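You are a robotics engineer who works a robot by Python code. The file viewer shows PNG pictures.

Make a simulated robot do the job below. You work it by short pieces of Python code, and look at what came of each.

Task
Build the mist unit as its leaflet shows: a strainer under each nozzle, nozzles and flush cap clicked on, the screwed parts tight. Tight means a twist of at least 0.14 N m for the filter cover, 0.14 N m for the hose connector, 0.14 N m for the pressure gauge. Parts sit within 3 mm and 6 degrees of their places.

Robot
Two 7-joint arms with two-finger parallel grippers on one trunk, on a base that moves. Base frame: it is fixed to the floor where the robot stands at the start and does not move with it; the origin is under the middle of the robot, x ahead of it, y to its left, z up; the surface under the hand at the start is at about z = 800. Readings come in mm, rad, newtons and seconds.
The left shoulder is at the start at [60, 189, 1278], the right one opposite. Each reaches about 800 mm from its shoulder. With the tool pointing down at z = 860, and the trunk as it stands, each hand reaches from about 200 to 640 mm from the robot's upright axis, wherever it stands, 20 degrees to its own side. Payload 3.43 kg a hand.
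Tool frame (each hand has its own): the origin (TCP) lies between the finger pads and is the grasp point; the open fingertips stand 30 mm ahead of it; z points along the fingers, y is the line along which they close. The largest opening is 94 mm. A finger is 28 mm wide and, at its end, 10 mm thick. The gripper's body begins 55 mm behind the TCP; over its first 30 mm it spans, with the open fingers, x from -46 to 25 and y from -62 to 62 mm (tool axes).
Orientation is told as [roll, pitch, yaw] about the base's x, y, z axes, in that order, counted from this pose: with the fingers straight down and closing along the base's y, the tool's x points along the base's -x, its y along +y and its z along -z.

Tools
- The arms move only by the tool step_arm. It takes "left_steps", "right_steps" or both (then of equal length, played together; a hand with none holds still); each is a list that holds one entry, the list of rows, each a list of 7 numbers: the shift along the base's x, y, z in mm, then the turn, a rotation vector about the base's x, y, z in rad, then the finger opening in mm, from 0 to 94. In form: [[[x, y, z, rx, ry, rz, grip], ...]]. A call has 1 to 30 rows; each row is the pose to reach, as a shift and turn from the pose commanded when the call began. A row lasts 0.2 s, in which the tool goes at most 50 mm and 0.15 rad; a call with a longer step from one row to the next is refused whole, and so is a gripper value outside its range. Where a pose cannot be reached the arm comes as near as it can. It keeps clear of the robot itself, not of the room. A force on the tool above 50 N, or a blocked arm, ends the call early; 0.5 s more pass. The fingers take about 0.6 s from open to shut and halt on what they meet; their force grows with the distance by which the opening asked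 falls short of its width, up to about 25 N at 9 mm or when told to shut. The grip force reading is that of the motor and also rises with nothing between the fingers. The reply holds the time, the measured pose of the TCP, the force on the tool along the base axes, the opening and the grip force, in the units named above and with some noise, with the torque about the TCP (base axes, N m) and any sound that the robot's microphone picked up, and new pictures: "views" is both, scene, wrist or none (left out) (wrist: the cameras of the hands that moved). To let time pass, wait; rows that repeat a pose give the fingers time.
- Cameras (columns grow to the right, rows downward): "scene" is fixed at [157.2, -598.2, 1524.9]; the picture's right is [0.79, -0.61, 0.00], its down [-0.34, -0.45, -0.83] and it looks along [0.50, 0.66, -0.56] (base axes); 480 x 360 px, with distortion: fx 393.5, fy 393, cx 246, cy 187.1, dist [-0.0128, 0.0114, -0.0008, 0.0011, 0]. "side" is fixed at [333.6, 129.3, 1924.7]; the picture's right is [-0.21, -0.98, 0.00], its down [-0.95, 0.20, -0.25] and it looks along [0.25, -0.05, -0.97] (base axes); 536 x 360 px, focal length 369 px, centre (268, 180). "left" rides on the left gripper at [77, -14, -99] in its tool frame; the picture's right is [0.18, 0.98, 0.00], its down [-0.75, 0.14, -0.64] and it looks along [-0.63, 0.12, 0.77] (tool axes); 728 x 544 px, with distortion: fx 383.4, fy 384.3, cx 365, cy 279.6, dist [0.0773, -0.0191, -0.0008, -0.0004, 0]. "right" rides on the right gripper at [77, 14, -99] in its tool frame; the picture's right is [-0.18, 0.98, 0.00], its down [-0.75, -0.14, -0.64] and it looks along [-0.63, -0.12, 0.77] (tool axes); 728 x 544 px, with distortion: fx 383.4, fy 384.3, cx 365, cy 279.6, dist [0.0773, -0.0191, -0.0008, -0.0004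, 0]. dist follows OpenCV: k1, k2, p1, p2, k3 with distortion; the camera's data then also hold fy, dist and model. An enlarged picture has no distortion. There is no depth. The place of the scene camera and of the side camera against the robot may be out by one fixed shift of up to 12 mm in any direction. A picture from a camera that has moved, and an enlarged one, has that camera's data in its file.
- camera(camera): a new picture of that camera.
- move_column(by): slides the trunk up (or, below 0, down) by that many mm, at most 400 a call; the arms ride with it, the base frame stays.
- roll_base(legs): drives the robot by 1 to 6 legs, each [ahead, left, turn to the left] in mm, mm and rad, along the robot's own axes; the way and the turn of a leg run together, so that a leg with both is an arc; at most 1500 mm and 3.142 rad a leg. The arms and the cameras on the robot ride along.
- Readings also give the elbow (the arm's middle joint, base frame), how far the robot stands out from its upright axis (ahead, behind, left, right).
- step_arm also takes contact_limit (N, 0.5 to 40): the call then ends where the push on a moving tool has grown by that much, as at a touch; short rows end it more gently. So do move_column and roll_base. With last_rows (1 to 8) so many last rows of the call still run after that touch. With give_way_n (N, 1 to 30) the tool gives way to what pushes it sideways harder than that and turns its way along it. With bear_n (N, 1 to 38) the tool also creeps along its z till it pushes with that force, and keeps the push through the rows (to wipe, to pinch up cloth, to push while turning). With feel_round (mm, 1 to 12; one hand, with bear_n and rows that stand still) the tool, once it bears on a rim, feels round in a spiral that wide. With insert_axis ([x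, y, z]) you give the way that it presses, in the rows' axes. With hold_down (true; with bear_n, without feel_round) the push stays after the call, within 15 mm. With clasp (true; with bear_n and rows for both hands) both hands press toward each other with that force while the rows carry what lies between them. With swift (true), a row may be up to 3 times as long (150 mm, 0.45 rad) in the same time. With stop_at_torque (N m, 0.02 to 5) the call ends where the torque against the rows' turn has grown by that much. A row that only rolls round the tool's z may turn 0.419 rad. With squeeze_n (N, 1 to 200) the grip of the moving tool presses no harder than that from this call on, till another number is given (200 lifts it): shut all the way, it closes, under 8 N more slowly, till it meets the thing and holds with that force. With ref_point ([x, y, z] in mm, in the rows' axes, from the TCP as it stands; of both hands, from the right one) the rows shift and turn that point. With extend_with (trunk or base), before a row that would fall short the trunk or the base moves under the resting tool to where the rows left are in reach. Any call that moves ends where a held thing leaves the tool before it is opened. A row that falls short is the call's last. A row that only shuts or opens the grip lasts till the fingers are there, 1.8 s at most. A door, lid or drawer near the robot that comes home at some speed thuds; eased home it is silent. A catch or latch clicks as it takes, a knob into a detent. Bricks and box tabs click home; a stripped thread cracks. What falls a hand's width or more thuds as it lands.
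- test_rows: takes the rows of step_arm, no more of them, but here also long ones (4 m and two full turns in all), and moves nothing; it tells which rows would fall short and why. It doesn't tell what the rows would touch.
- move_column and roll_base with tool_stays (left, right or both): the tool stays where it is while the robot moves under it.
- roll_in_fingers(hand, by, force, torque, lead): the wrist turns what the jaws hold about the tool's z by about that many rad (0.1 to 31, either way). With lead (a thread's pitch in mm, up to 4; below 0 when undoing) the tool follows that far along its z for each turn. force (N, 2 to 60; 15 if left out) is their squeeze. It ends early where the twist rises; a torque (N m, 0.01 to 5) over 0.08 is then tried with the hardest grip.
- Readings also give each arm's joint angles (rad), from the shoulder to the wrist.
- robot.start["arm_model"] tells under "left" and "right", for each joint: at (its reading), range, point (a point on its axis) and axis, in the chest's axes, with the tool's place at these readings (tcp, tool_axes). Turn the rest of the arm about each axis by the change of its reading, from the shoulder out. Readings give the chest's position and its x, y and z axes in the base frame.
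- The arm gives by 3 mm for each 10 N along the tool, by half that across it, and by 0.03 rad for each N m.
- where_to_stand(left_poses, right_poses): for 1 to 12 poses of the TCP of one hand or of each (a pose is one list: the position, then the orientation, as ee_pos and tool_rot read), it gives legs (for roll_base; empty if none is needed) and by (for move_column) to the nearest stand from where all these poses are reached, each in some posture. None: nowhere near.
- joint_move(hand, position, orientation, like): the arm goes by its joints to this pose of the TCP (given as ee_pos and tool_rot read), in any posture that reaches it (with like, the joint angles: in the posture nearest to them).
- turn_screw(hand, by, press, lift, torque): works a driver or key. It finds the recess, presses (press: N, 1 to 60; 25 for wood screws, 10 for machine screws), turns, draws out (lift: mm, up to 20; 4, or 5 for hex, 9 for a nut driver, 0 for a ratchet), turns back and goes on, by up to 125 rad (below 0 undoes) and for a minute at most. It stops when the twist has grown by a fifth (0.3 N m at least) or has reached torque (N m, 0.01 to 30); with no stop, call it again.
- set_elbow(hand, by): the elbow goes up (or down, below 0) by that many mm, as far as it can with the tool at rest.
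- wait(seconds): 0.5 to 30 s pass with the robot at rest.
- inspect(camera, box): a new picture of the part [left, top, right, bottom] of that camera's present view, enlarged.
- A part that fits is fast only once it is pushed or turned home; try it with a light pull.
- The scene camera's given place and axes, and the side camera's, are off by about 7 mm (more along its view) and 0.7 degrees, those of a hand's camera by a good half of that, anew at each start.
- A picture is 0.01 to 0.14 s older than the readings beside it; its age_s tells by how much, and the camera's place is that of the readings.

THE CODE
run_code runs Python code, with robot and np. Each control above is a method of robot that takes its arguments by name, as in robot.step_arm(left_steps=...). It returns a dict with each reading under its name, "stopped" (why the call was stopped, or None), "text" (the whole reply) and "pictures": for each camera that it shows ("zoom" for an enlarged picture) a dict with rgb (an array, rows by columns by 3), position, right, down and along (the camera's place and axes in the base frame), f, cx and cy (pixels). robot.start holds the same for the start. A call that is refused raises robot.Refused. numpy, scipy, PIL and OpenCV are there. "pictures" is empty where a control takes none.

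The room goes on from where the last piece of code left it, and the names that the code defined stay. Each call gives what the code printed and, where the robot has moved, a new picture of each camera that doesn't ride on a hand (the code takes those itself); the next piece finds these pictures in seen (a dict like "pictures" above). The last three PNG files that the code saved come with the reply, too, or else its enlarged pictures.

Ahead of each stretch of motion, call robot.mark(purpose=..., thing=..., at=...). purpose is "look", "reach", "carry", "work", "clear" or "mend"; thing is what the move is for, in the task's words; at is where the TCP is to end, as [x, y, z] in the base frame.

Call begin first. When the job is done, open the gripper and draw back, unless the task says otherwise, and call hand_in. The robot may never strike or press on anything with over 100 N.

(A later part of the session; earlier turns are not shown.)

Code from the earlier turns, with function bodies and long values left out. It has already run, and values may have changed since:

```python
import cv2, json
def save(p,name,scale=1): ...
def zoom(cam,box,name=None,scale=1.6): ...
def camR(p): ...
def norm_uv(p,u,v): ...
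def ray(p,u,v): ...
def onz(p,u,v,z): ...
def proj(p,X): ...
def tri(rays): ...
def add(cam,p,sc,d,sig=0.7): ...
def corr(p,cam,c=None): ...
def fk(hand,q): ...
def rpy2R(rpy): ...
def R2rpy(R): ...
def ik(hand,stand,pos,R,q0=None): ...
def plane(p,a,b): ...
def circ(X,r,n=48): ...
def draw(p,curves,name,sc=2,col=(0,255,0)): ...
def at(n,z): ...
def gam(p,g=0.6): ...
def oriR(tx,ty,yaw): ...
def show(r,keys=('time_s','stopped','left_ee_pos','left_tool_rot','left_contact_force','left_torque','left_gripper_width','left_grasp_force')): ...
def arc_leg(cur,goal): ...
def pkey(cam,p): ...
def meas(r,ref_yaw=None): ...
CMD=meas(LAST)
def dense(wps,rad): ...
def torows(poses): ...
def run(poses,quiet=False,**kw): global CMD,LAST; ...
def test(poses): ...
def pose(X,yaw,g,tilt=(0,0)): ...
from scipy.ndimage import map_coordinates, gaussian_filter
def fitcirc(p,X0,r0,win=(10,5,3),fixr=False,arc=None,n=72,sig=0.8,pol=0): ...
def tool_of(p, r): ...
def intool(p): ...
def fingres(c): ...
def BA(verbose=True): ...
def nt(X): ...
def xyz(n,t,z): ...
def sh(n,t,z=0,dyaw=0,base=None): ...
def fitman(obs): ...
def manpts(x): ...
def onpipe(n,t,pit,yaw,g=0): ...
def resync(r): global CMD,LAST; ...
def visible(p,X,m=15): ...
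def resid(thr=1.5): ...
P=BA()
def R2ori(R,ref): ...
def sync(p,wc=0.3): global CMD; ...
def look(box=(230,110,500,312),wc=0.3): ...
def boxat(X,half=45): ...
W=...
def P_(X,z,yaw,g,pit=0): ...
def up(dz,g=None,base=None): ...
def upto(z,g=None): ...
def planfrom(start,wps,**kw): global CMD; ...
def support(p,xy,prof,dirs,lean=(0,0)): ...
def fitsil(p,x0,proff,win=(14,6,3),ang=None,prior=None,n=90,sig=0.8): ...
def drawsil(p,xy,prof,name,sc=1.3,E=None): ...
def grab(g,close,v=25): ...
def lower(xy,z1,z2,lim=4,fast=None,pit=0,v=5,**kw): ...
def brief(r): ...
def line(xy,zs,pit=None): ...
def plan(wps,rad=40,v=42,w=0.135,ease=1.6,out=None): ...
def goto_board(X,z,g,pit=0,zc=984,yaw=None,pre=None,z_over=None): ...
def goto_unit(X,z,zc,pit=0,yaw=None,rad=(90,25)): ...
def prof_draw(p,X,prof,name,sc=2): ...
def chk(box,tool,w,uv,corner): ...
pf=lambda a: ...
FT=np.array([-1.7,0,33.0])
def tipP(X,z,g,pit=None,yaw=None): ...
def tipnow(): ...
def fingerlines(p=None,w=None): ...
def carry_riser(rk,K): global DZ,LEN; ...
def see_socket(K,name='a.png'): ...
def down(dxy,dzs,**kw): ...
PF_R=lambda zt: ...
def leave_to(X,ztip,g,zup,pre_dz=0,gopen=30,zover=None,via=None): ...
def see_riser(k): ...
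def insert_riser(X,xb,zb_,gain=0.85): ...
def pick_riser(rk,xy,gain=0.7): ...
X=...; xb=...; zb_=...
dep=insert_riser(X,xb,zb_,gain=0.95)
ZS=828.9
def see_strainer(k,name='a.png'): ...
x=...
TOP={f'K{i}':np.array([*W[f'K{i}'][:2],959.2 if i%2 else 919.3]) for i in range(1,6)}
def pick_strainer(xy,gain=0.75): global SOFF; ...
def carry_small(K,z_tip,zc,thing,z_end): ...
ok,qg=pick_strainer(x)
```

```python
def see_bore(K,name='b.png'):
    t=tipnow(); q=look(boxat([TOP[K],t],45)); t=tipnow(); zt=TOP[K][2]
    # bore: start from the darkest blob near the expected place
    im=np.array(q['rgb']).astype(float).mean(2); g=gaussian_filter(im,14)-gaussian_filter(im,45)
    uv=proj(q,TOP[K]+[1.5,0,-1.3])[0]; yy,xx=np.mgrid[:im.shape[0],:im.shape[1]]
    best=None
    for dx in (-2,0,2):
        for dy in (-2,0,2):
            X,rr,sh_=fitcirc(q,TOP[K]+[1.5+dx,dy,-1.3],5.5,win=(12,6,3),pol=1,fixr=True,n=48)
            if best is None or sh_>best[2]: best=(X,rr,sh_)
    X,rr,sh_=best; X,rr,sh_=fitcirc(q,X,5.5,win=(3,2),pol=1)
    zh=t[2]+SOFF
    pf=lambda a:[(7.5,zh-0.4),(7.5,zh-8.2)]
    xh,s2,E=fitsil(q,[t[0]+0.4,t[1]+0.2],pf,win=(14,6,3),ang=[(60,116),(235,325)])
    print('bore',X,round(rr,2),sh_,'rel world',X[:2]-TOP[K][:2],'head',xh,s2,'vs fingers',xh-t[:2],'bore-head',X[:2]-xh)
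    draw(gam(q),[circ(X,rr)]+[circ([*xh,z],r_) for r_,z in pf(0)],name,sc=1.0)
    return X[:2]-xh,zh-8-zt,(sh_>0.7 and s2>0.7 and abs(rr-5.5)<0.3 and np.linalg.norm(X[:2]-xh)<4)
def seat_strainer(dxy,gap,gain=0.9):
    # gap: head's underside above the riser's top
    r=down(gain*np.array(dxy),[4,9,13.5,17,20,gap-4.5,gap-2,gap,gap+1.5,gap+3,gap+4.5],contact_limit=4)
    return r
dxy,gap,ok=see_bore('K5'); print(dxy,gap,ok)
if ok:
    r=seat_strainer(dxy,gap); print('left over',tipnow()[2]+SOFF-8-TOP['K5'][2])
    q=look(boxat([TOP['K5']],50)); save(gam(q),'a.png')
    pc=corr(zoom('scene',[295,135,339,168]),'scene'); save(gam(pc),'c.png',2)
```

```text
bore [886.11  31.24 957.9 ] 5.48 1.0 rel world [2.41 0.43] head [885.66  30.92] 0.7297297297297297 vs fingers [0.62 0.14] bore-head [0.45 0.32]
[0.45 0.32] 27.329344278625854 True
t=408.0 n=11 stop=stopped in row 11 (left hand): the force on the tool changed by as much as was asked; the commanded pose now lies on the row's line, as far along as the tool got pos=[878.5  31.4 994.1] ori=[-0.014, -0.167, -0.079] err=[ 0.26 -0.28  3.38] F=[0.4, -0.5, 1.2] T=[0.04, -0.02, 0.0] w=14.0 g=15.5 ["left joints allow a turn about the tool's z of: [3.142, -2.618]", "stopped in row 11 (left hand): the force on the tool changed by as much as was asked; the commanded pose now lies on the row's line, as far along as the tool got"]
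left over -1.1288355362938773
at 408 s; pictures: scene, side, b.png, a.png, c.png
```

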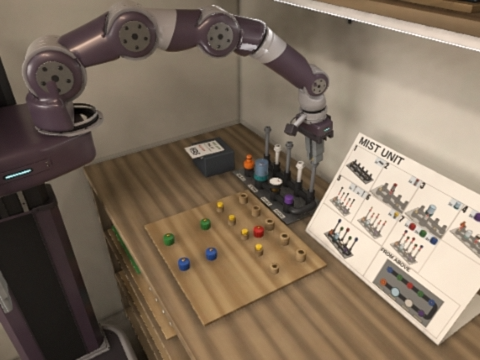

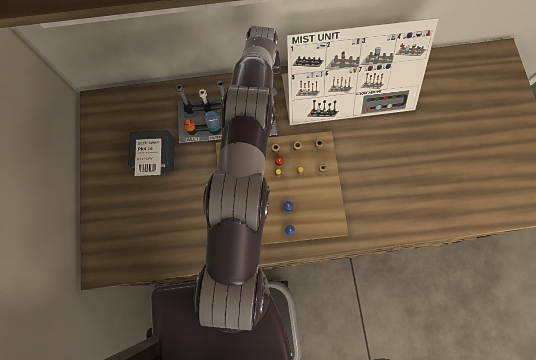

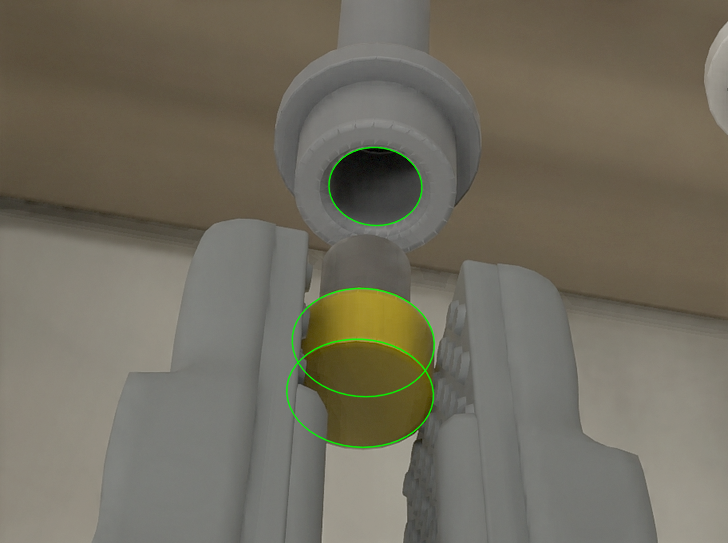

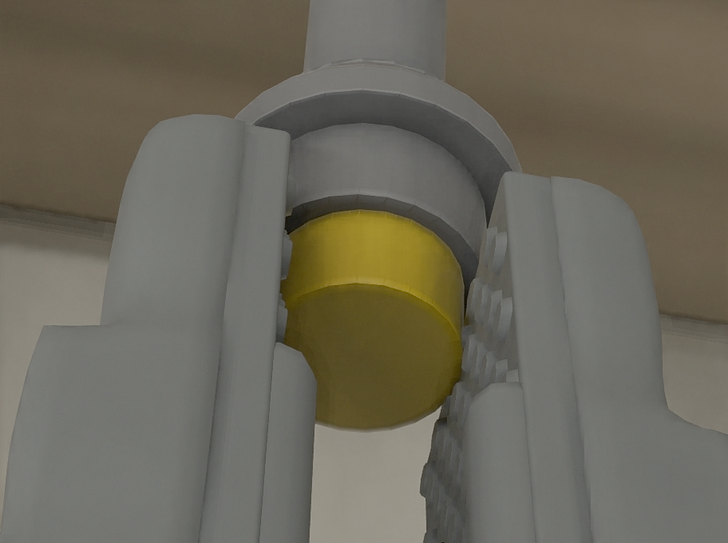

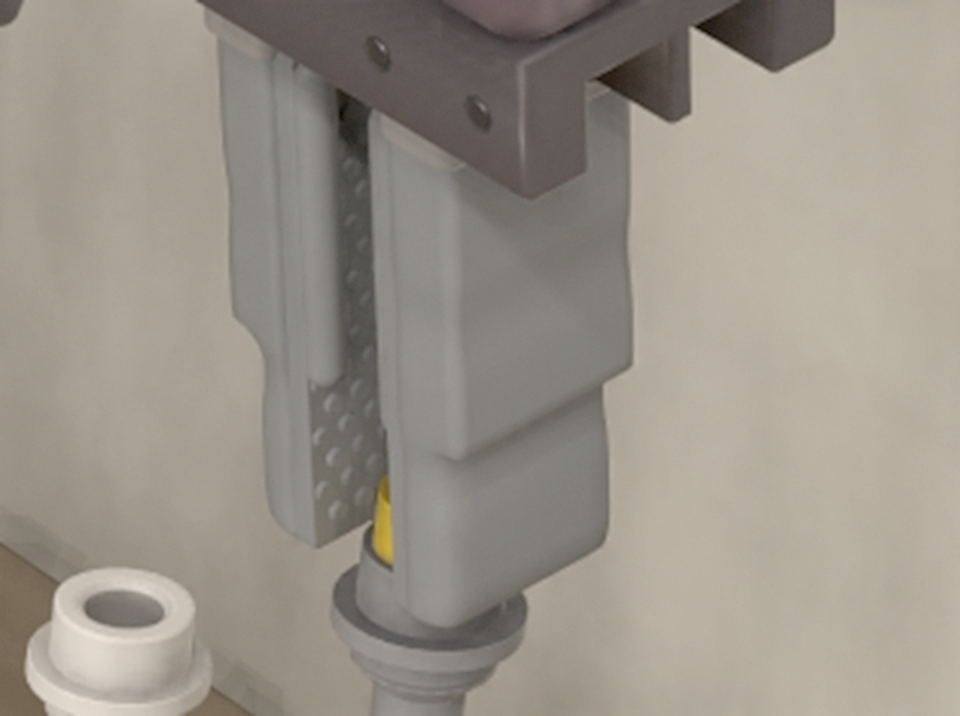

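```python
def seat_strainer(dxy,gap,gain=0.9):
    return down(gain*np.array(dxy),[4,9,13.5,17,20,gap-4.5,gap-1.5,gap+0.5,gap+2.3,gap+4,gap+5.5,gap+7],contact_limit=4)
def do_strainer(sk,K,zup):
    robot.mark(purpose='reach',thing='strainer',at=tipP(P[sk],824,26)[:3].round().tolist())
    leave_to(P[sk]+[2.3,0.8,0],842,28,zup,gopen=26,zover=880)
    x,ok=see_strainer(sk,'a.png')
    if not ok: return 'see'
    ok,qg=pick_strainer(x)
    if not ok: save(gam(qg),'b.png'); return 'grip'
    carry_small(K,TOP[K][2]+32,1004 if TOP[K][2]>940 else 990,'strainer',TOP[K][2]+3)
    dxy,gap,ok=see_bore(K,'b.png')
    if not ok: return 'bore',dxy,gap
    r=seat_strainer(dxy,gap); lo=tipnow()[2]+SOFF-8-TOP[K][2]; print('left over',lo)
    q=look(boxat([TOP[K]],50)); save(gam(q),'c.png')
    return 'ok' if r['stopped'] and abs(lo)<2.5 else 'seat'
print(do_strainer('s4','K4',992))
```

```text
[[880.0, 105.0, 962.0], [880.0, 105.0, 975.0], [855.0, 96.0, 980.0], [819.0, 83.0, 964.0], [783.0, 70.0, 948.0], [748.0, 57.0, 931.0], [712.0, 44.0, 915.0], [676.0, 31.0, 899.0], [642.0, 18.0, 881.0], [635.0, 16.0, 856.0], [635.0, 16.0, 844.0], [635.0, 16.0, 842.0]]
t=411.0 n=12 stop=None pos=[625.3 -37.6 872.9] ori=[-0.015, -0.17, -0.082] err=[-1.73 -0.9  -1.34] F=[-1.0, -1.0, 0.0] T=[0.02, -0.05, 0.0] w=28.1 g=0.0 ["left joints allow a turn about the tool's z of: [5.934, -2.094]"]
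strainer [635.94 -36.54   7.59   8.48] 0.9888888888888889 rel world [3.97 1.57] tip [633.11 -37.68 841.26]
t=412.8 n=6 stop=None pos=[628.8 -36.6 858.6] ori=[-0.009, -0.176, -0.082] err=[ 0.8  -0.38  2.36] F=[2.2, -2.1, 1.8] T=[-0.07, -0.07, 0.03] w=13.7 g=15.2 ['left_mean force: [-0.06, -1.48, 0.19]', "left joints allow a turn about the tool's z of: [5.934, -2.094]"]
tip [635.5  -36.74 825.05] grip depth 3.8484857013195324
[[636.0, 17.0, 837.0], [640.0, 19.0, 874.0], [661.0, 31.0, 903.0], [689.0, 48.0, 925.0], [717.0, 65.0, 946.0], [747.0, 84.0, 963.0], [779.0, 103.0, 976.0], [812.0, 123.0, 983.0], [846.0, 143.0, 986.0], [877.0, 162.0, 985.0], [882.0, 165.0, 964.0], [882.0, 165.0, 953.0], [882.0, 165.0, 951.0]]
t=415.6 n=13 stop=None pos=[886.7  90.9 984.5] ori=[-0.009, -0.169, -0.088] err=[1.09 0.03 0.96] F=[-0.7, -0.4, -0.2] T=[0.03, 0.0, -0.03] w=13.7 g=15.5 ["left joints allow a turn about the tool's z of: [3.142, -2.793]"]
bore [892.57  91.39 918.  ] 5.48 1.0 rel world [1.23 1.13] head [893.35  90.72] 0.8378378378378378 vs fingers [-0.2  0.4] bore-head [-0.78  0.67]
t=418.4 n=12 stop=stopped in row 11 (left hand): the force on the tool changed by as much as was asked; the commanded pose now lies on the row's line, as far along as the tool got pos=[886.6  92.1 954.6] ori=[-0.009, -0.169, -0.088] err=[0.97 0.64 5.91] F=[0.2, 0.1, 0.9] T=[0.02, -0.02, -0.01] w=13.7 g=15.4 ["left joints allow a turn about the tool's z of: [3.142, -2.793]", "stopped in row 11 (left hand): the force on the tool changed by as much as was asked; the commanded pose now lies on the row's line, as far along as the tool got"]
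left over -1.0948584695563568
ok
at 418 s; pictures: scene, side, a.png, b.png, c.png
```

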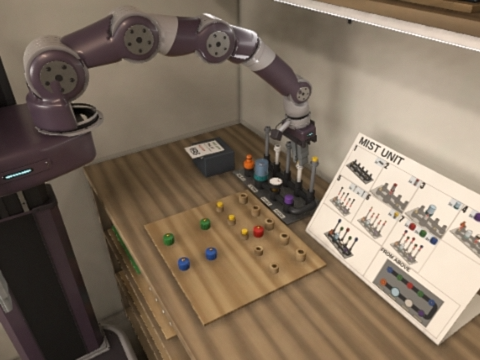

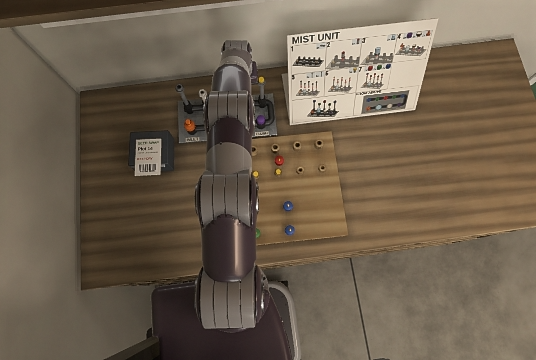

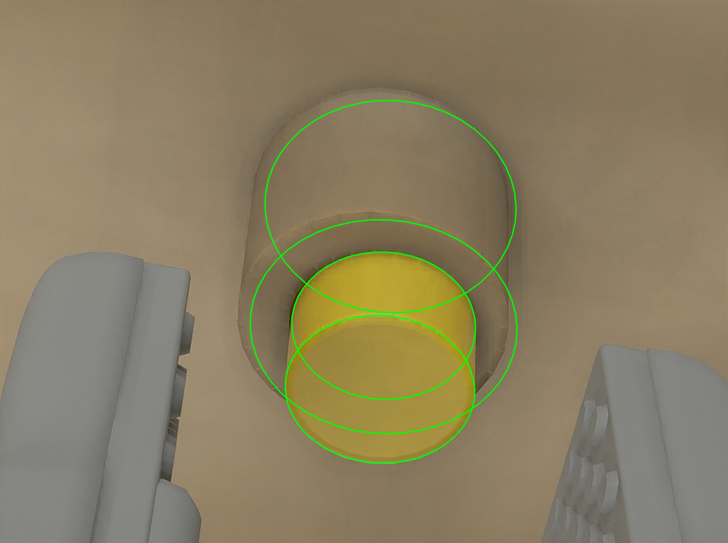

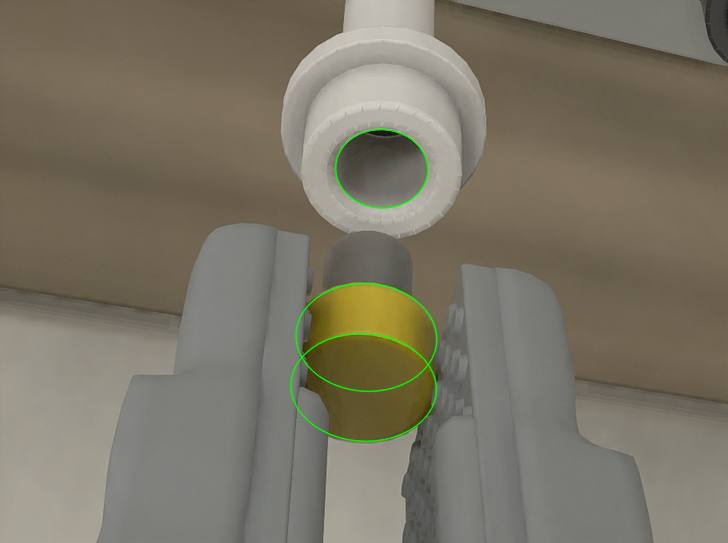

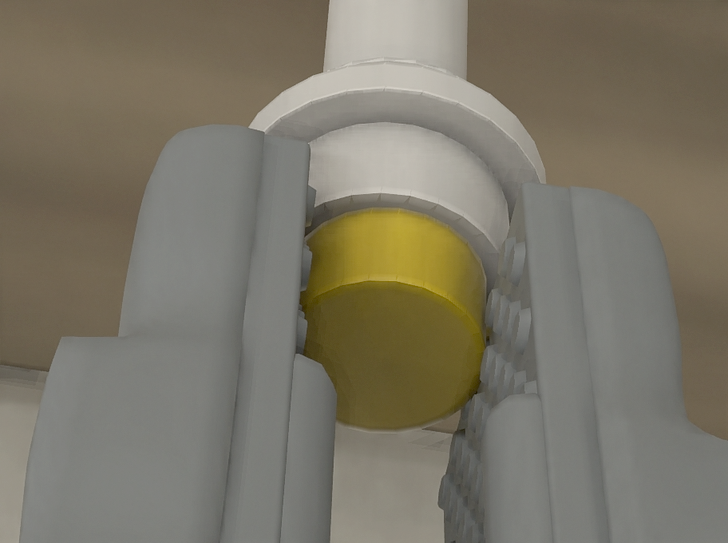

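```python
print(do_strainer('s3','K3',953))
```

```text
[[882.0, 166.0, 922.0], [882.0, 166.0, 935.0], [859.0, 158.0, 946.0], [823.0, 147.0, 935.0], [787.0, 135.0, 924.0], [751.0, 123.0, 914.0], [714.0, 111.0, 903.0], [678.0, 100.0, 892.0], [643.0, 88.0, 879.0], [637.0, 86.0, 856.0], [637.0, 86.0, 844.0], [637.0, 86.0, 842.0]]
t=421.2 n=12 stop=None pos=[634.1  33.6 872.9] ori=[-0.019, -0.165, -0.087] err=[-0.99  0.54 -1.34] F=[-0.2, -0.5, 0.4] T=[-0.01, 0.01, 0.01] w=27.7 g=0.1 ["left joints allow a turn about the tool's z of: [6.283, -2.269]"]
strainer [643.66  32.6    7.66   8.64] 1.0 rel world [3.63 0.95] tip [641.92  32.74 840.94]
t=422.8 n=6 stop=None pos=[635.5  32.3 856.4] ori=[-0.013, -0.166, -0.08] err=[-0.49 -0.94  0.16] F=[-1.3, -0.2, 4.2] T=[0.05, 0.01, 0.04] w=13.9 g=14.8 ['left_mean force: [-0.34, 0.63, 1.85]', "left joints allow a turn about the tool's z of: [6.283, -2.269]"]
tip [643.21  32.19 824.32] grip depth 4.580404611015183
[[638.0, 86.0, 837.0], [642.0, 88.0, 876.0], [665.0, 101.0, 908.0], [693.0, 117.0, 933.0], [722.0, 133.0, 958.0], [754.0, 151.0, 978.0], [788.0, 170.0, 992.0], [824.0, 190.0, 998.0], [858.0, 210.0, 1001.0], [879.0, 221.0, 1001.0], [885.0, 224.0, 993.0], [885.0, 225.0, 991.0]]
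t=425.6 n=12 stop=None pos=[ 893.5  151.1 1023.4] ori=[-0.017, -0.17, -0.082] err=[ 0.33  0.78 -0.04] F=[0.1, -0.8, 0.7] T=[0.0, 0.0, -0.04] w=13.9 g=15.2 ["left joints allow a turn about the tool's z of: [2.967, -2.967]"]
bore [901.24 149.72 957.9 ] 5.48 1.0 rel world [2.33 0.01] head [899.7  150.18] 0.9459459459459459 vs fingers [-1.26  0.24] bore-head [ 1.54 -0.45]
t=428.2 n=12 stop=stopped in row 11 (left hand): the force on the tool changed by as much as was asked; the commanded pose now lies on the row's line, as far along as the tool got pos=[894.3 149.6 994.6] ori=[-0.017, -0.17, -0.082] err=[-0.78 -0.56  6.75] F=[0.9, 1.4, 0.7] T=[0.05, -0.03, -0.03] w=13.9 g=15.3 ["left joints allow a turn about the tool's z of: [2.967, -2.967]", "stopped in row 11 (left hand): the force on the tool changed by as much as was asked; the commanded pose now lies on the row's line, as far along as the tool got"]
left over -0.24886174079961165
ok
at 428 s; pictures: scene, side, a.png, b.png, c.png
```

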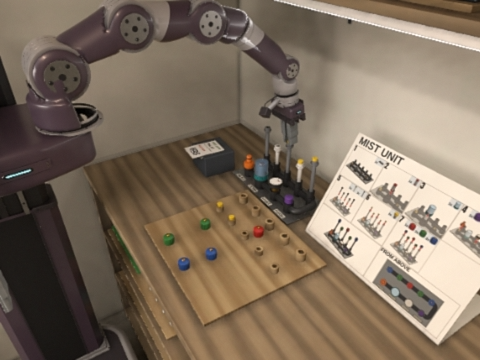

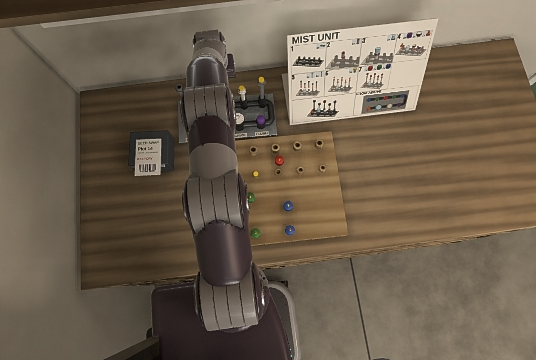

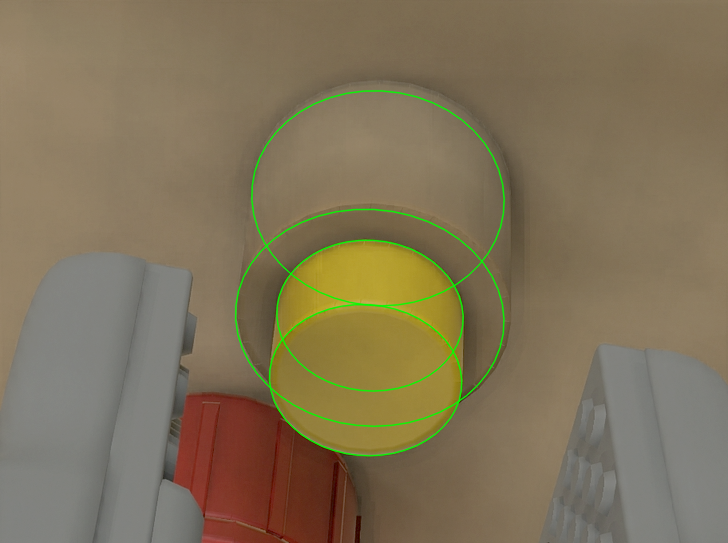

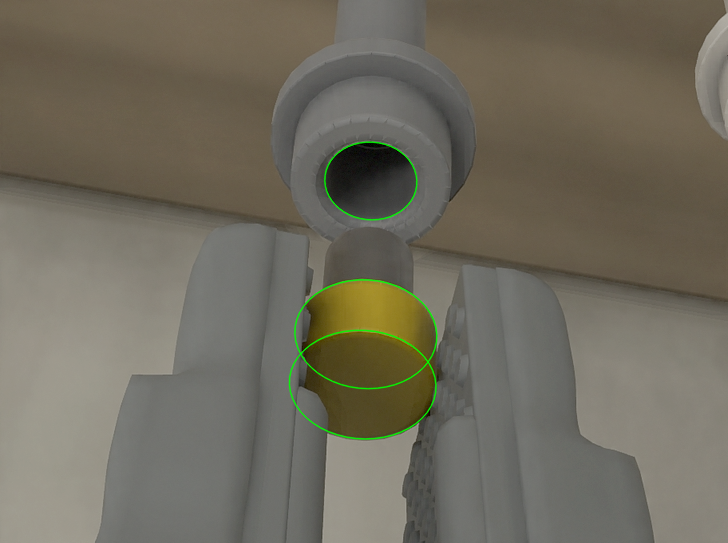

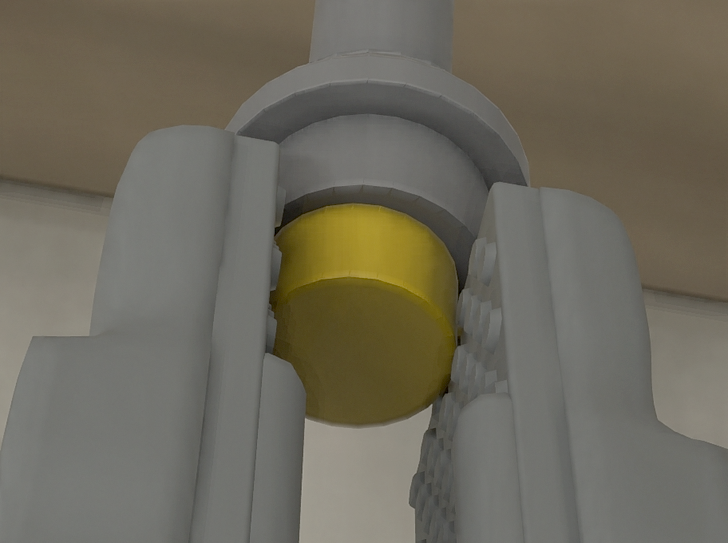

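```python
res=do_strainer('s2','K2',992); print(res)
```

```text
[[886.0, 224.0, 962.0], [886.0, 224.0, 975.0], [860.0, 217.0, 980.0], [824.0, 207.0, 964.0], [788.0, 197.0, 948.0], [752.0, 187.0, 931.0], [716.0, 177.0, 915.0], [680.0, 167.0, 899.0], [646.0, 158.0, 880.0], [639.0, 156.0, 856.0], [639.0, 156.0, 844.0], [639.0, 156.0, 842.0]]
t=431.3 n=12 stop=None pos=[643.  101.4 873.4] ori=[-0.014, -0.172, -0.087] err=[ 0.16 -1.16 -0.84] F=[0.1, -0.3, 0.3] T=[0.01, -0.01, 0.01] w=28.1 g=0.0 ["left joints allow a turn about the tool's z of: [5.934, -2.618]"]
strainer [650.17 101.06   7.59   8.19] 1.0 rel world [ 2.39 -0.09] tip [650.44 101.02 842.04]
t=433.0 n=6 stop=None pos=[641.5 103.  857.6] ori=[-0.016, -0.174, -0.085] err=[-1.5   1.34  1.36] F=[-0.6, 0.3, 2.9] T=[0.01, 0.04, -0.01] w=13.9 g=15.1 ['left_mean force: [0.0, 0.13, 1.6]', "left joints allow a turn about the tool's z of: [5.934, -2.618]"]
tip [649.54 101.56 824.51] grip depth 4.390379055681251
[[639.0, 156.0, 837.0], [642.0, 157.0, 872.0], [663.0, 168.0, 903.0], [691.0, 183.0, 925.0], [719.0, 197.0, 946.0], [750.0, 213.0, 964.0], [783.0, 230.0, 976.0], [816.0, 248.0, 983.0], [851.0, 265.0, 987.0], [883.0, 282.0, 985.0], [887.0, 284.0, 964.0], [887.0, 284.0, 953.0], [887.0, 284.0, 951.0]]
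t=436.2 n=13 stop=None pos=[902.4 209.2 982.2] ori=[-0.012, -0.169, -0.087] err=[ 1.63 -0.64 -1.34] F=[-0.3, 0.3, 0.5] T=[0.03, -0.02, -0.04] w=13.9 g=15.0 ["left joints allow a turn about the tool's z of: [2.793, -3.142]"]
bore [908.45 208.84 918.  ] 5.49 1.0 rel world [ 1.95 -0.4 ] head [909.25 209.01] 0.918918918918919 vs fingers [0.25 0.18] bore-head [-0.8  -0.17]
t=439.1 n=12 stop=stopped in row 12 (left hand): the force on the tool changed by as much as was asked; the commanded pose now lies on the row's line, as far along as the tool got pos=[901.3 210.2 953.7] ori=[-0.013, -0.172, -0.087] err=[0.23 0.96 5.55] F=[-0.7, 0.3, 1.3] T=[-0.04, -0.02, -0.01] w=13.9 g=15.7 ["left joints allow a turn about the tool's z of: [2.793, -3.142]", "stopped in row 12 (left hand): the force on the tool changed by as much as was asked; the commanded pose now lies on the row's line, as far along as the tool got"]
left over -1.4316617458883911
ok
at 439 s; pictures: scene, side, a.png, b.png, c.png
```

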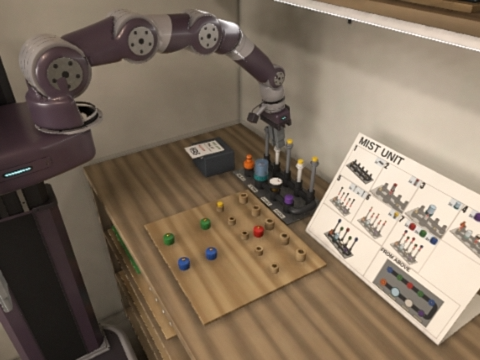

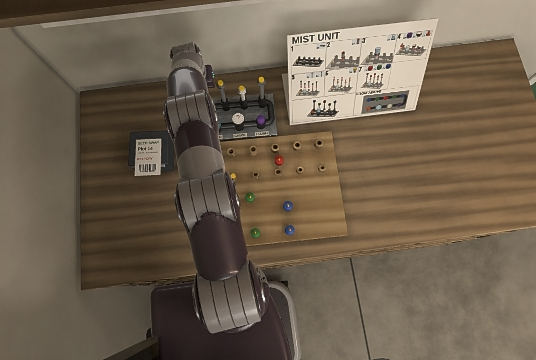

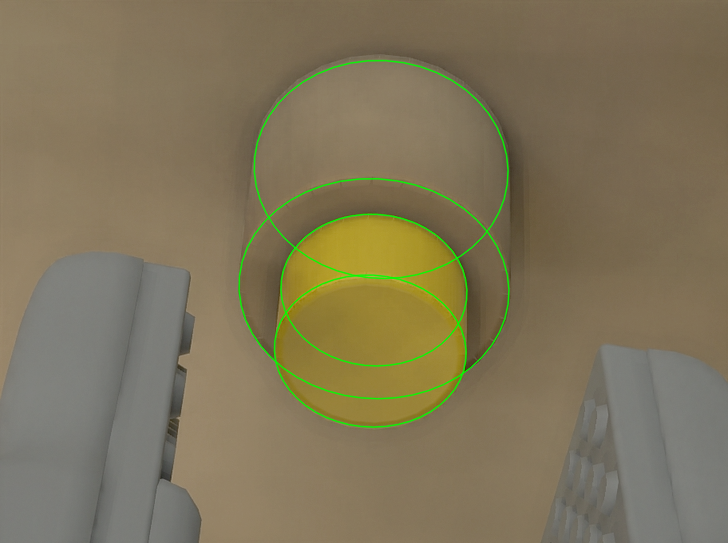

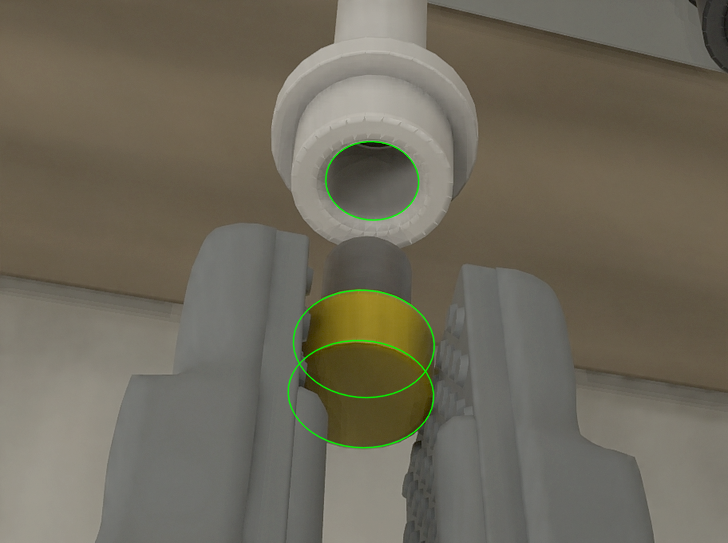

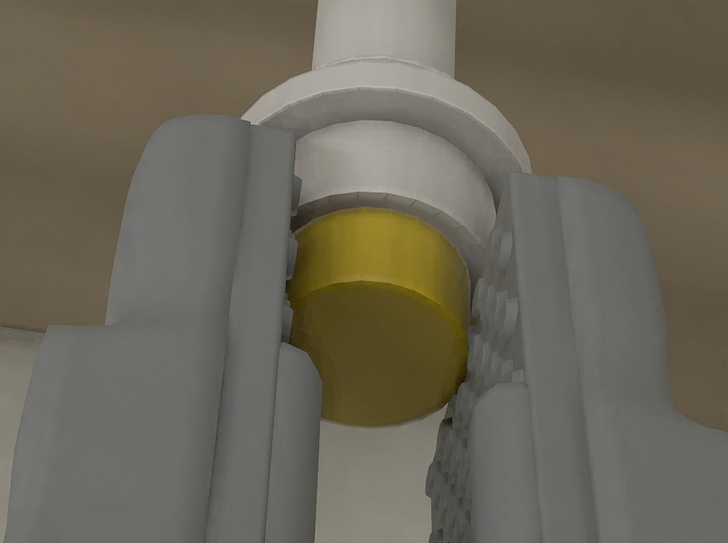

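```python
res=do_strainer('s1','K1',955); print(res)
```

```text
[[888.0, 285.0, 922.0], [888.0, 285.0, 934.0], [866.0, 280.0, 948.0], [829.0, 271.0, 937.0], [793.0, 262.0, 926.0], [756.0, 253.0, 915.0], [719.0, 245.0, 904.0], [683.0, 236.0, 893.0], [647.0, 227.0, 879.0], [641.0, 226.0, 856.0], [641.0, 226.0, 844.0], [641.0, 226.0, 842.0]]
t=442.4 n=12 stop=None pos=[649.4 171.2 873.2] ori=[-0.018, -0.162, -0.076] err=[-1.1  -0.93 -1.04] F=[0.1, -0.8, 0.1] T=[-0.02, 0.03, 0.0] w=27.9 g=0.1 ["left joints allow a turn about the tool's z of: [2.967, -2.967]"]
strainer [658.92 171.73   7.6    7.51] 0.8444444444444444 rel world [3.49 1.  ] tip [657.23 170.88 841.53]
t=443.9 n=6 stop=None pos=[649.2 172.6 856.5] ori=[-0.018, -0.17, -0.085] err=[-2.07  0.48  0.26] F=[-1.3, 0.2, 3.0] T=[0.04, 0.04, -0.03] w=14.0 g=14.6 ['left_mean force: [-0.29, -0.19, 1.56]', "left joints allow a turn about the tool's z of: [2.967, -2.967]"]
tip [657.47 172.09 824.37] grip depth 4.527083566364809
[[641.0, 226.0, 837.0], [645.0, 228.0, 875.0], [666.0, 239.0, 907.0], [695.0, 252.0, 933.0], [724.0, 266.0, 959.0], [756.0, 281.0, 979.0], [791.0, 298.0, 992.0], [828.0, 315.0, 998.0], [863.0, 332.0, 1001.0], [884.0, 342.0, 1001.0], [890.0, 344.0, 993.0], [890.0, 344.0, 991.0]]
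t=447.9 n=12 stop=None pos=[ 907.7  270.5 1022.8] ori=[-0.011, -0.167, -0.086] err=[-0.72  1.14 -0.64] F=[0.7, 0.3, 0.2] T=[0.0, -0.01, 0.0] w=14.0 g=15.0 ["left joints allow a turn about the tool's z of: [2.793, -3.142]"]
bore [915.75 268.85 957.9 ] 5.49 1.0 rel world [1.6 0.1] head [916.32 269.52] 1.0 vs fingers [0.51 0.14] bore-head [-0.58 -0.68]
t=450.7 n=12 stop=stopped in row 11 (left hand): the force on the tool changed by as much as was asked; the commanded pose now lies on the row's line, as far along as the tool got pos=[907.8 268.2 993.8] ori=[-0.009, -0.172, -0.087] err=[-0.32 -1.1   5.88] F=[0.2, 0.8, 2.2] T=[0.01, 0.02, 0.03] w=14.0 g=14.9 ["left joints allow a turn about the tool's z of: [2.793, -3.142]", "stopped in row 11 (left hand): the force on the tool changed by as much as was asked; the commanded pose now lies on the row's line, as far along as the tool got"]
left over -1.094437027879394
ok
at 451 s; pictures: scene, side, a.png, b.png, c.png
```

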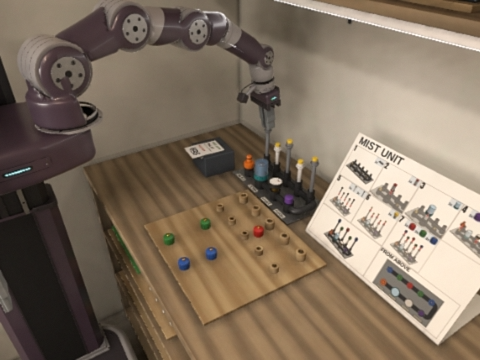

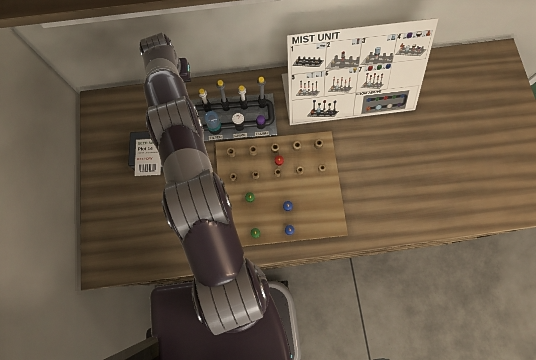

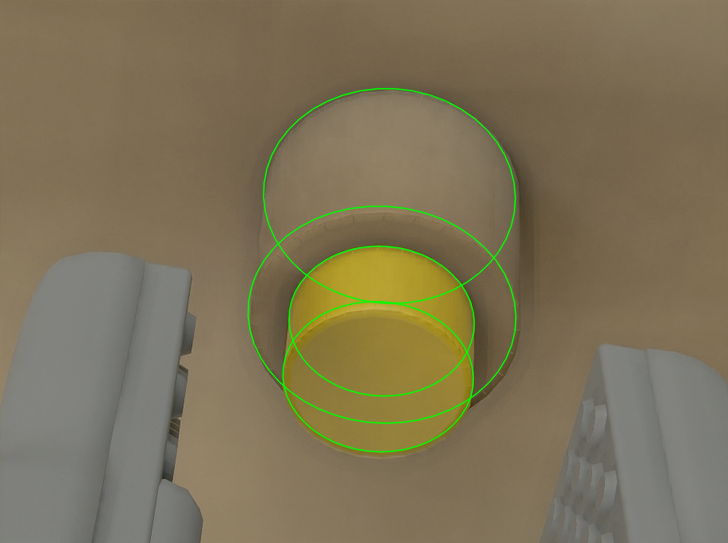

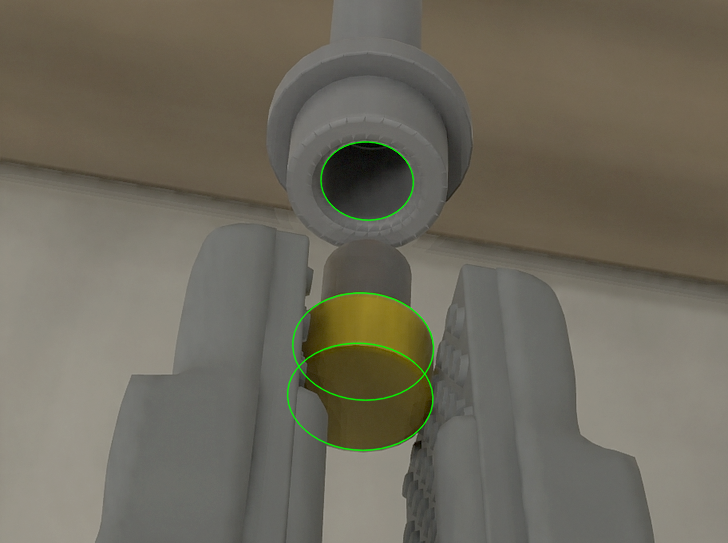

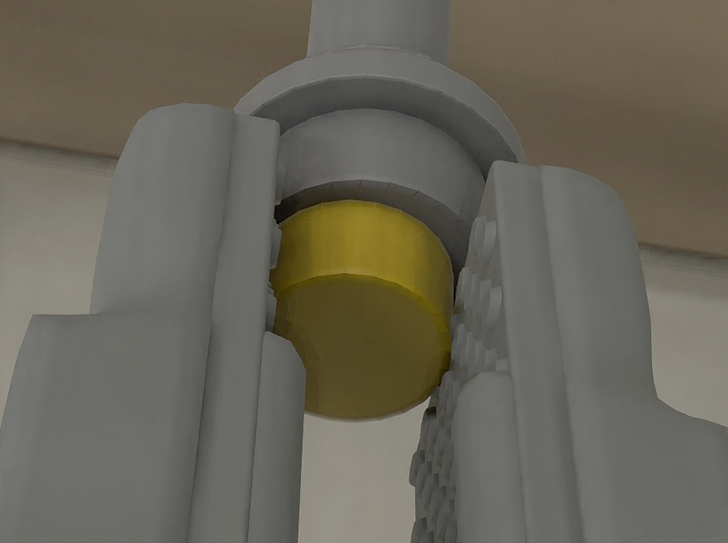

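```python
PF_N=lambda zb:(lambda a:[(a[0],zb+0.3),(a[0],zb+a[1])])
def see_nozzle(k,name='a.png'):
    c=P[k].copy(); q=look(boxat([[c[0]+2,c[1],815]],58)); pf=PF_N(804.2); best=None
    for dx in (1,3.5):
        for dy in (-1,1.5):
            x,s2,E=fitsil(q,[c[0]+dx,c[1]+dy,14,19.5],pf,win=(16,8,3),prior=[0.2,0.6])
            if best is None or s2>best[1]: best=(x,s2)
    x,s2=best; print('nozzle',x,s2,'rel world',x[:2]-c[:2],'tip',tipnow())
    drawsil(q,x,pf(x[2:])+[(3.5,830)],name,1.0)
    return x,(s2>0.6 and np.linalg.norm(x[:2]-c[:2])<5)
robot.mark(purpose='reach',thing='green nozzle',at=tipP(P['green2'],810,40)[:3].round().tolist())
r=leave_to(P['green2']+[2.6,0.4,0],842,40,992,gopen=26,zover=885)
x,ok=see_nozzle('green2'); print(ok)
pc=corr(zoom('scene',[245,112,335,180]),'scene'); draw(gam(pc),[circ(TOP[k]+[0,0,8],7.5) for k in TOP],'b.png')
for k in ('green1','blue1'): print(k,robot.test_rows(left_steps=[torows([tipP(P[k],880,40),tipP(P[k],810,40)])])['text'])
```

```text
[[890.0, 343.0, 962.0], [890.0, 343.0, 974.0], [868.0, 332.0, 985.0], [835.0, 315.0, 974.0], [801.0, 299.0, 963.0], [768.0, 282.0, 951.0], [735.0, 265.0, 940.0], [702.0, 248.0, 929.0], [669.0, 232.0, 918.0], [636.0, 215.0, 907.0], [602.0, 198.0, 896.0], [572.0, 183.0, 880.0], [570.0, 182.0, 856.0], [570.0, 182.0, 844.0], [570.0, 182.0, 842.0]]
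t=454.9 n=15 stop=None pos=[577.  134.7 873.9] ori=[-0.012, -0.169, -0.08] err=[ 1.44  0.76 -0.34] F=[-0.6, -0.8, 1.0] T=[0.0, 0.0, 0.02] w=39.6 g=0.0 ["left joints allow a turn about the tool's z of: [2.967, -3.142]"]
nozzle [582.83 134.01  13.95  19.69] 0.9888888888888889 rel world [2.64 1.07] tip [583.82 134.06 842.24]
True
green1 every row is in reach
blue1 every row is in reach
at 455 s; pictures: scene, side, a.png, b.png
```

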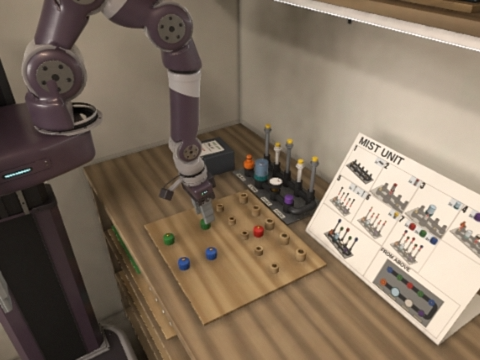

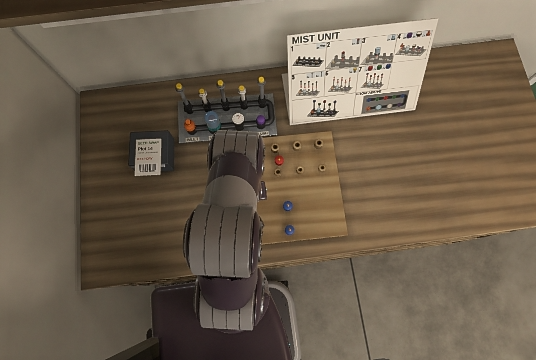

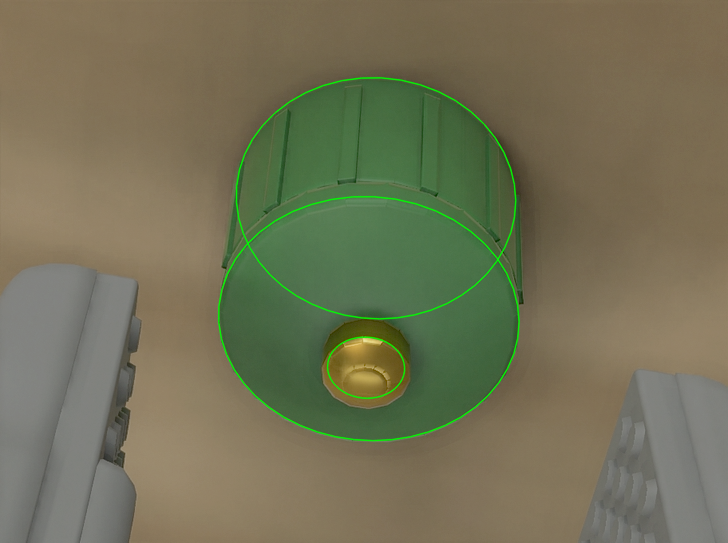

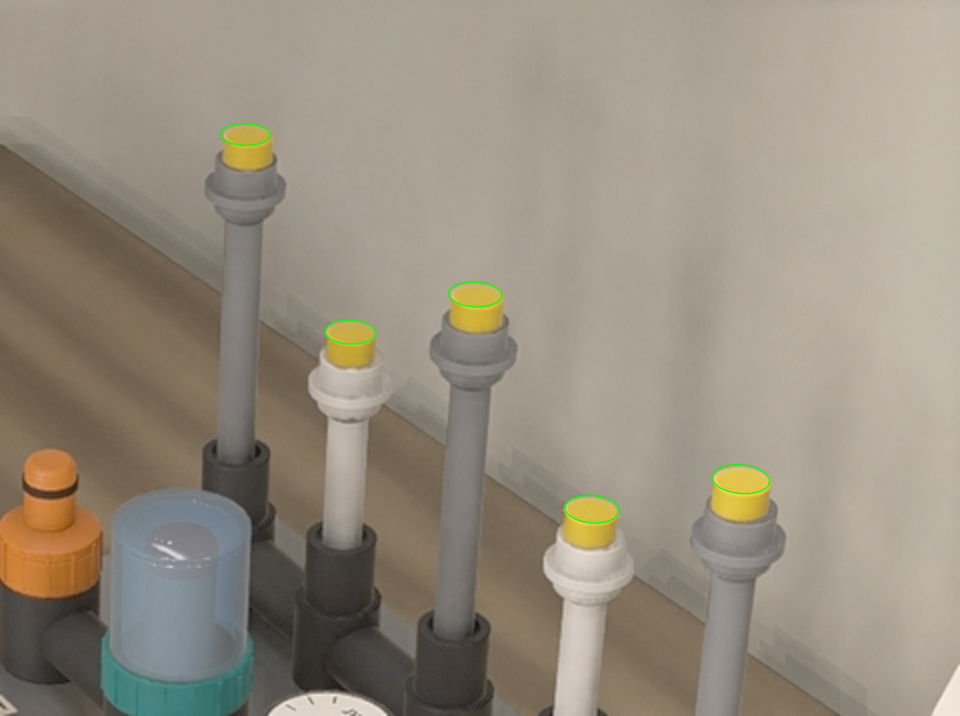

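```python
def pick_nozzle(xy,gain=0.8):
    global NOFF
    t=tipnow(); c=np.array(xy[:2]); c=t[:2]+gain*(c-t[:2])
    r=grab(tipP(c,809.8,38),0,v=16)
    q=look(boxat([[c[0],c[1],815]],58),wc=0.4); t=tipnow(); NOFF=804.2-t[2]; print('tip',t,'bottom rel tip',NOFF)
    return 25<r['left_gripper_width']<30,q
def see_head(K,name='b.png'):
    t=tipnow(); q=look(boxat([TOP[K]-[0,0,8],t+[0,0,8]],42)); t=tipnow(); zt=TOP[K][2]; zb=t[2]+NOFF
    best=None
    for dx in (0,2,4):
        for dy in (-1.5,1.5):
            # strainer's lower edge (yellow against the riser)
            X,rr,sh_=fitcirc(q,TOP[K]+[dx,dy,0],7.5,win=(12,6,3),fixr=True,arc=(np.radians(105),np.radians(245)),n=40)
            uv=proj(q,X+[-7.5,0.6,3])[0].astype(int); px=q['rgb'][uv[1],uv[0]].astype(float); uv=proj(q,X+[-8.5,0.7,0])[0].astype(int); p2=q['rgb'][uv[1],uv[0]].astype(float)
            sc_=sh_+(px[0]>1.7*px[2])+(p2[0]<1.5*p2[2])
            if best is None or sc_>best[0]: best=(sc_,X,sh_)
    Xs=best[1]
    Xc,rr,s1=fitcirc(q,Xs+[0,0,-9.1],12.55,win=(6,4,2),fixr=True,arc=(np.radians(85),np.radians(265)),n=60)
    pf=PF_N(zb); xn,s2,E=fitsil(q,[t[0]+0.3,t[1]+0.2],lambda a:pf([13.95,19.6]),win=(14,6,3),ang=[(60,120),(225,330)])
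    print('strainer',Xs,round(best[0],2),'collar',Xc,s1,'rel world',Xc[:2]-TOP[K][:2],'nozzle',xn,s2,'vs fingers',xn-t[:2],'riser-nozzle',Xc[:2]-xn)
    draw(gam(q),[circ(Xs,7.5),circ(Xc,12.55),circ([Xc[0],Xc[1],zt-0.5],9.5)]+[circ([*xn,z],r_) for r_,z in pf([13.95,19.6])],name,sc=1.2)
    return Xc[:2]-xn,zb-(zt-9),(best[0]>2.7 and s1>0.6 and s2>0.6 and np.linalg.norm(Xs[:2]-Xc[:2])<1.2 and np.linalg.norm(Xc[:2]-xn)<4)
ok,qg=pick_nozzle(x); save(gam(qg),'a.png')
if ok:
    r=carry_small('K2',TOP['K2'][2]+31,992,'green nozzle',TOP['K2'][2]-3)
    dxy,gap,ok=see_head('K2'); print(dxy,gap,ok)
```

```text
t=456.6 n=6 stop=None pos=[576.3 134.2 843.4] ori=[-0.011, -0.171, -0.077] err=[ 0.5  -0.43  1.36] F=[0.5, 0.8, 0.7] T=[-0.01, -0.02, -0.02] w=26.0 g=25.1 ['left_mean force: [-0.05, -0.26, 0.03]', "left joints allow a turn about the tool's z of: [2.967, -2.967]"]
tip [583.22 133.84 810.8 ] bottom rel tip -6.596071845125721
[[570.0, 182.0, 823.0], [575.0, 184.0, 860.0], [601.0, 192.0, 889.0], [634.0, 203.0, 908.0], [668.0, 214.0, 927.0], [702.0, 225.0, 946.0], [736.0, 236.0, 964.0], [772.0, 247.0, 976.0], [810.0, 260.0, 984.0], [848.0, 272.0, 988.0], [883.0, 283.0, 986.0], [887.0, 284.0, 963.0], [887.0, 284.0, 952.0], [887.0, 284.0, 950.0]]
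t=460.0 n=14 stop=None pos=[899.1 209.6 981.4] ori=[-0.015, -0.168, -0.081] err=[-1.67 -0.24 -1.14] F=[-0.2, -0.3, -0.2] T=[0.01, 0.02, -0.01] w=26.0 g=24.6 ["left joints allow a turn about the tool's z of: [2.793, -3.142]"]
strainer [907.82 209.33 919.3 ] 2.9 collar [907.04 209.26 910.2 ] 0.9833333333333333 rel world [0.54 0.03] nozzle [907.99 208.92] 0.9523809523809523 vs fingers [0.94 0.07] riser-nozzle [-0.95  0.34]
[-0.95  0.34] 32.58585662447592 True
at 460 s; pictures: scene, side, a.png, b.png
```

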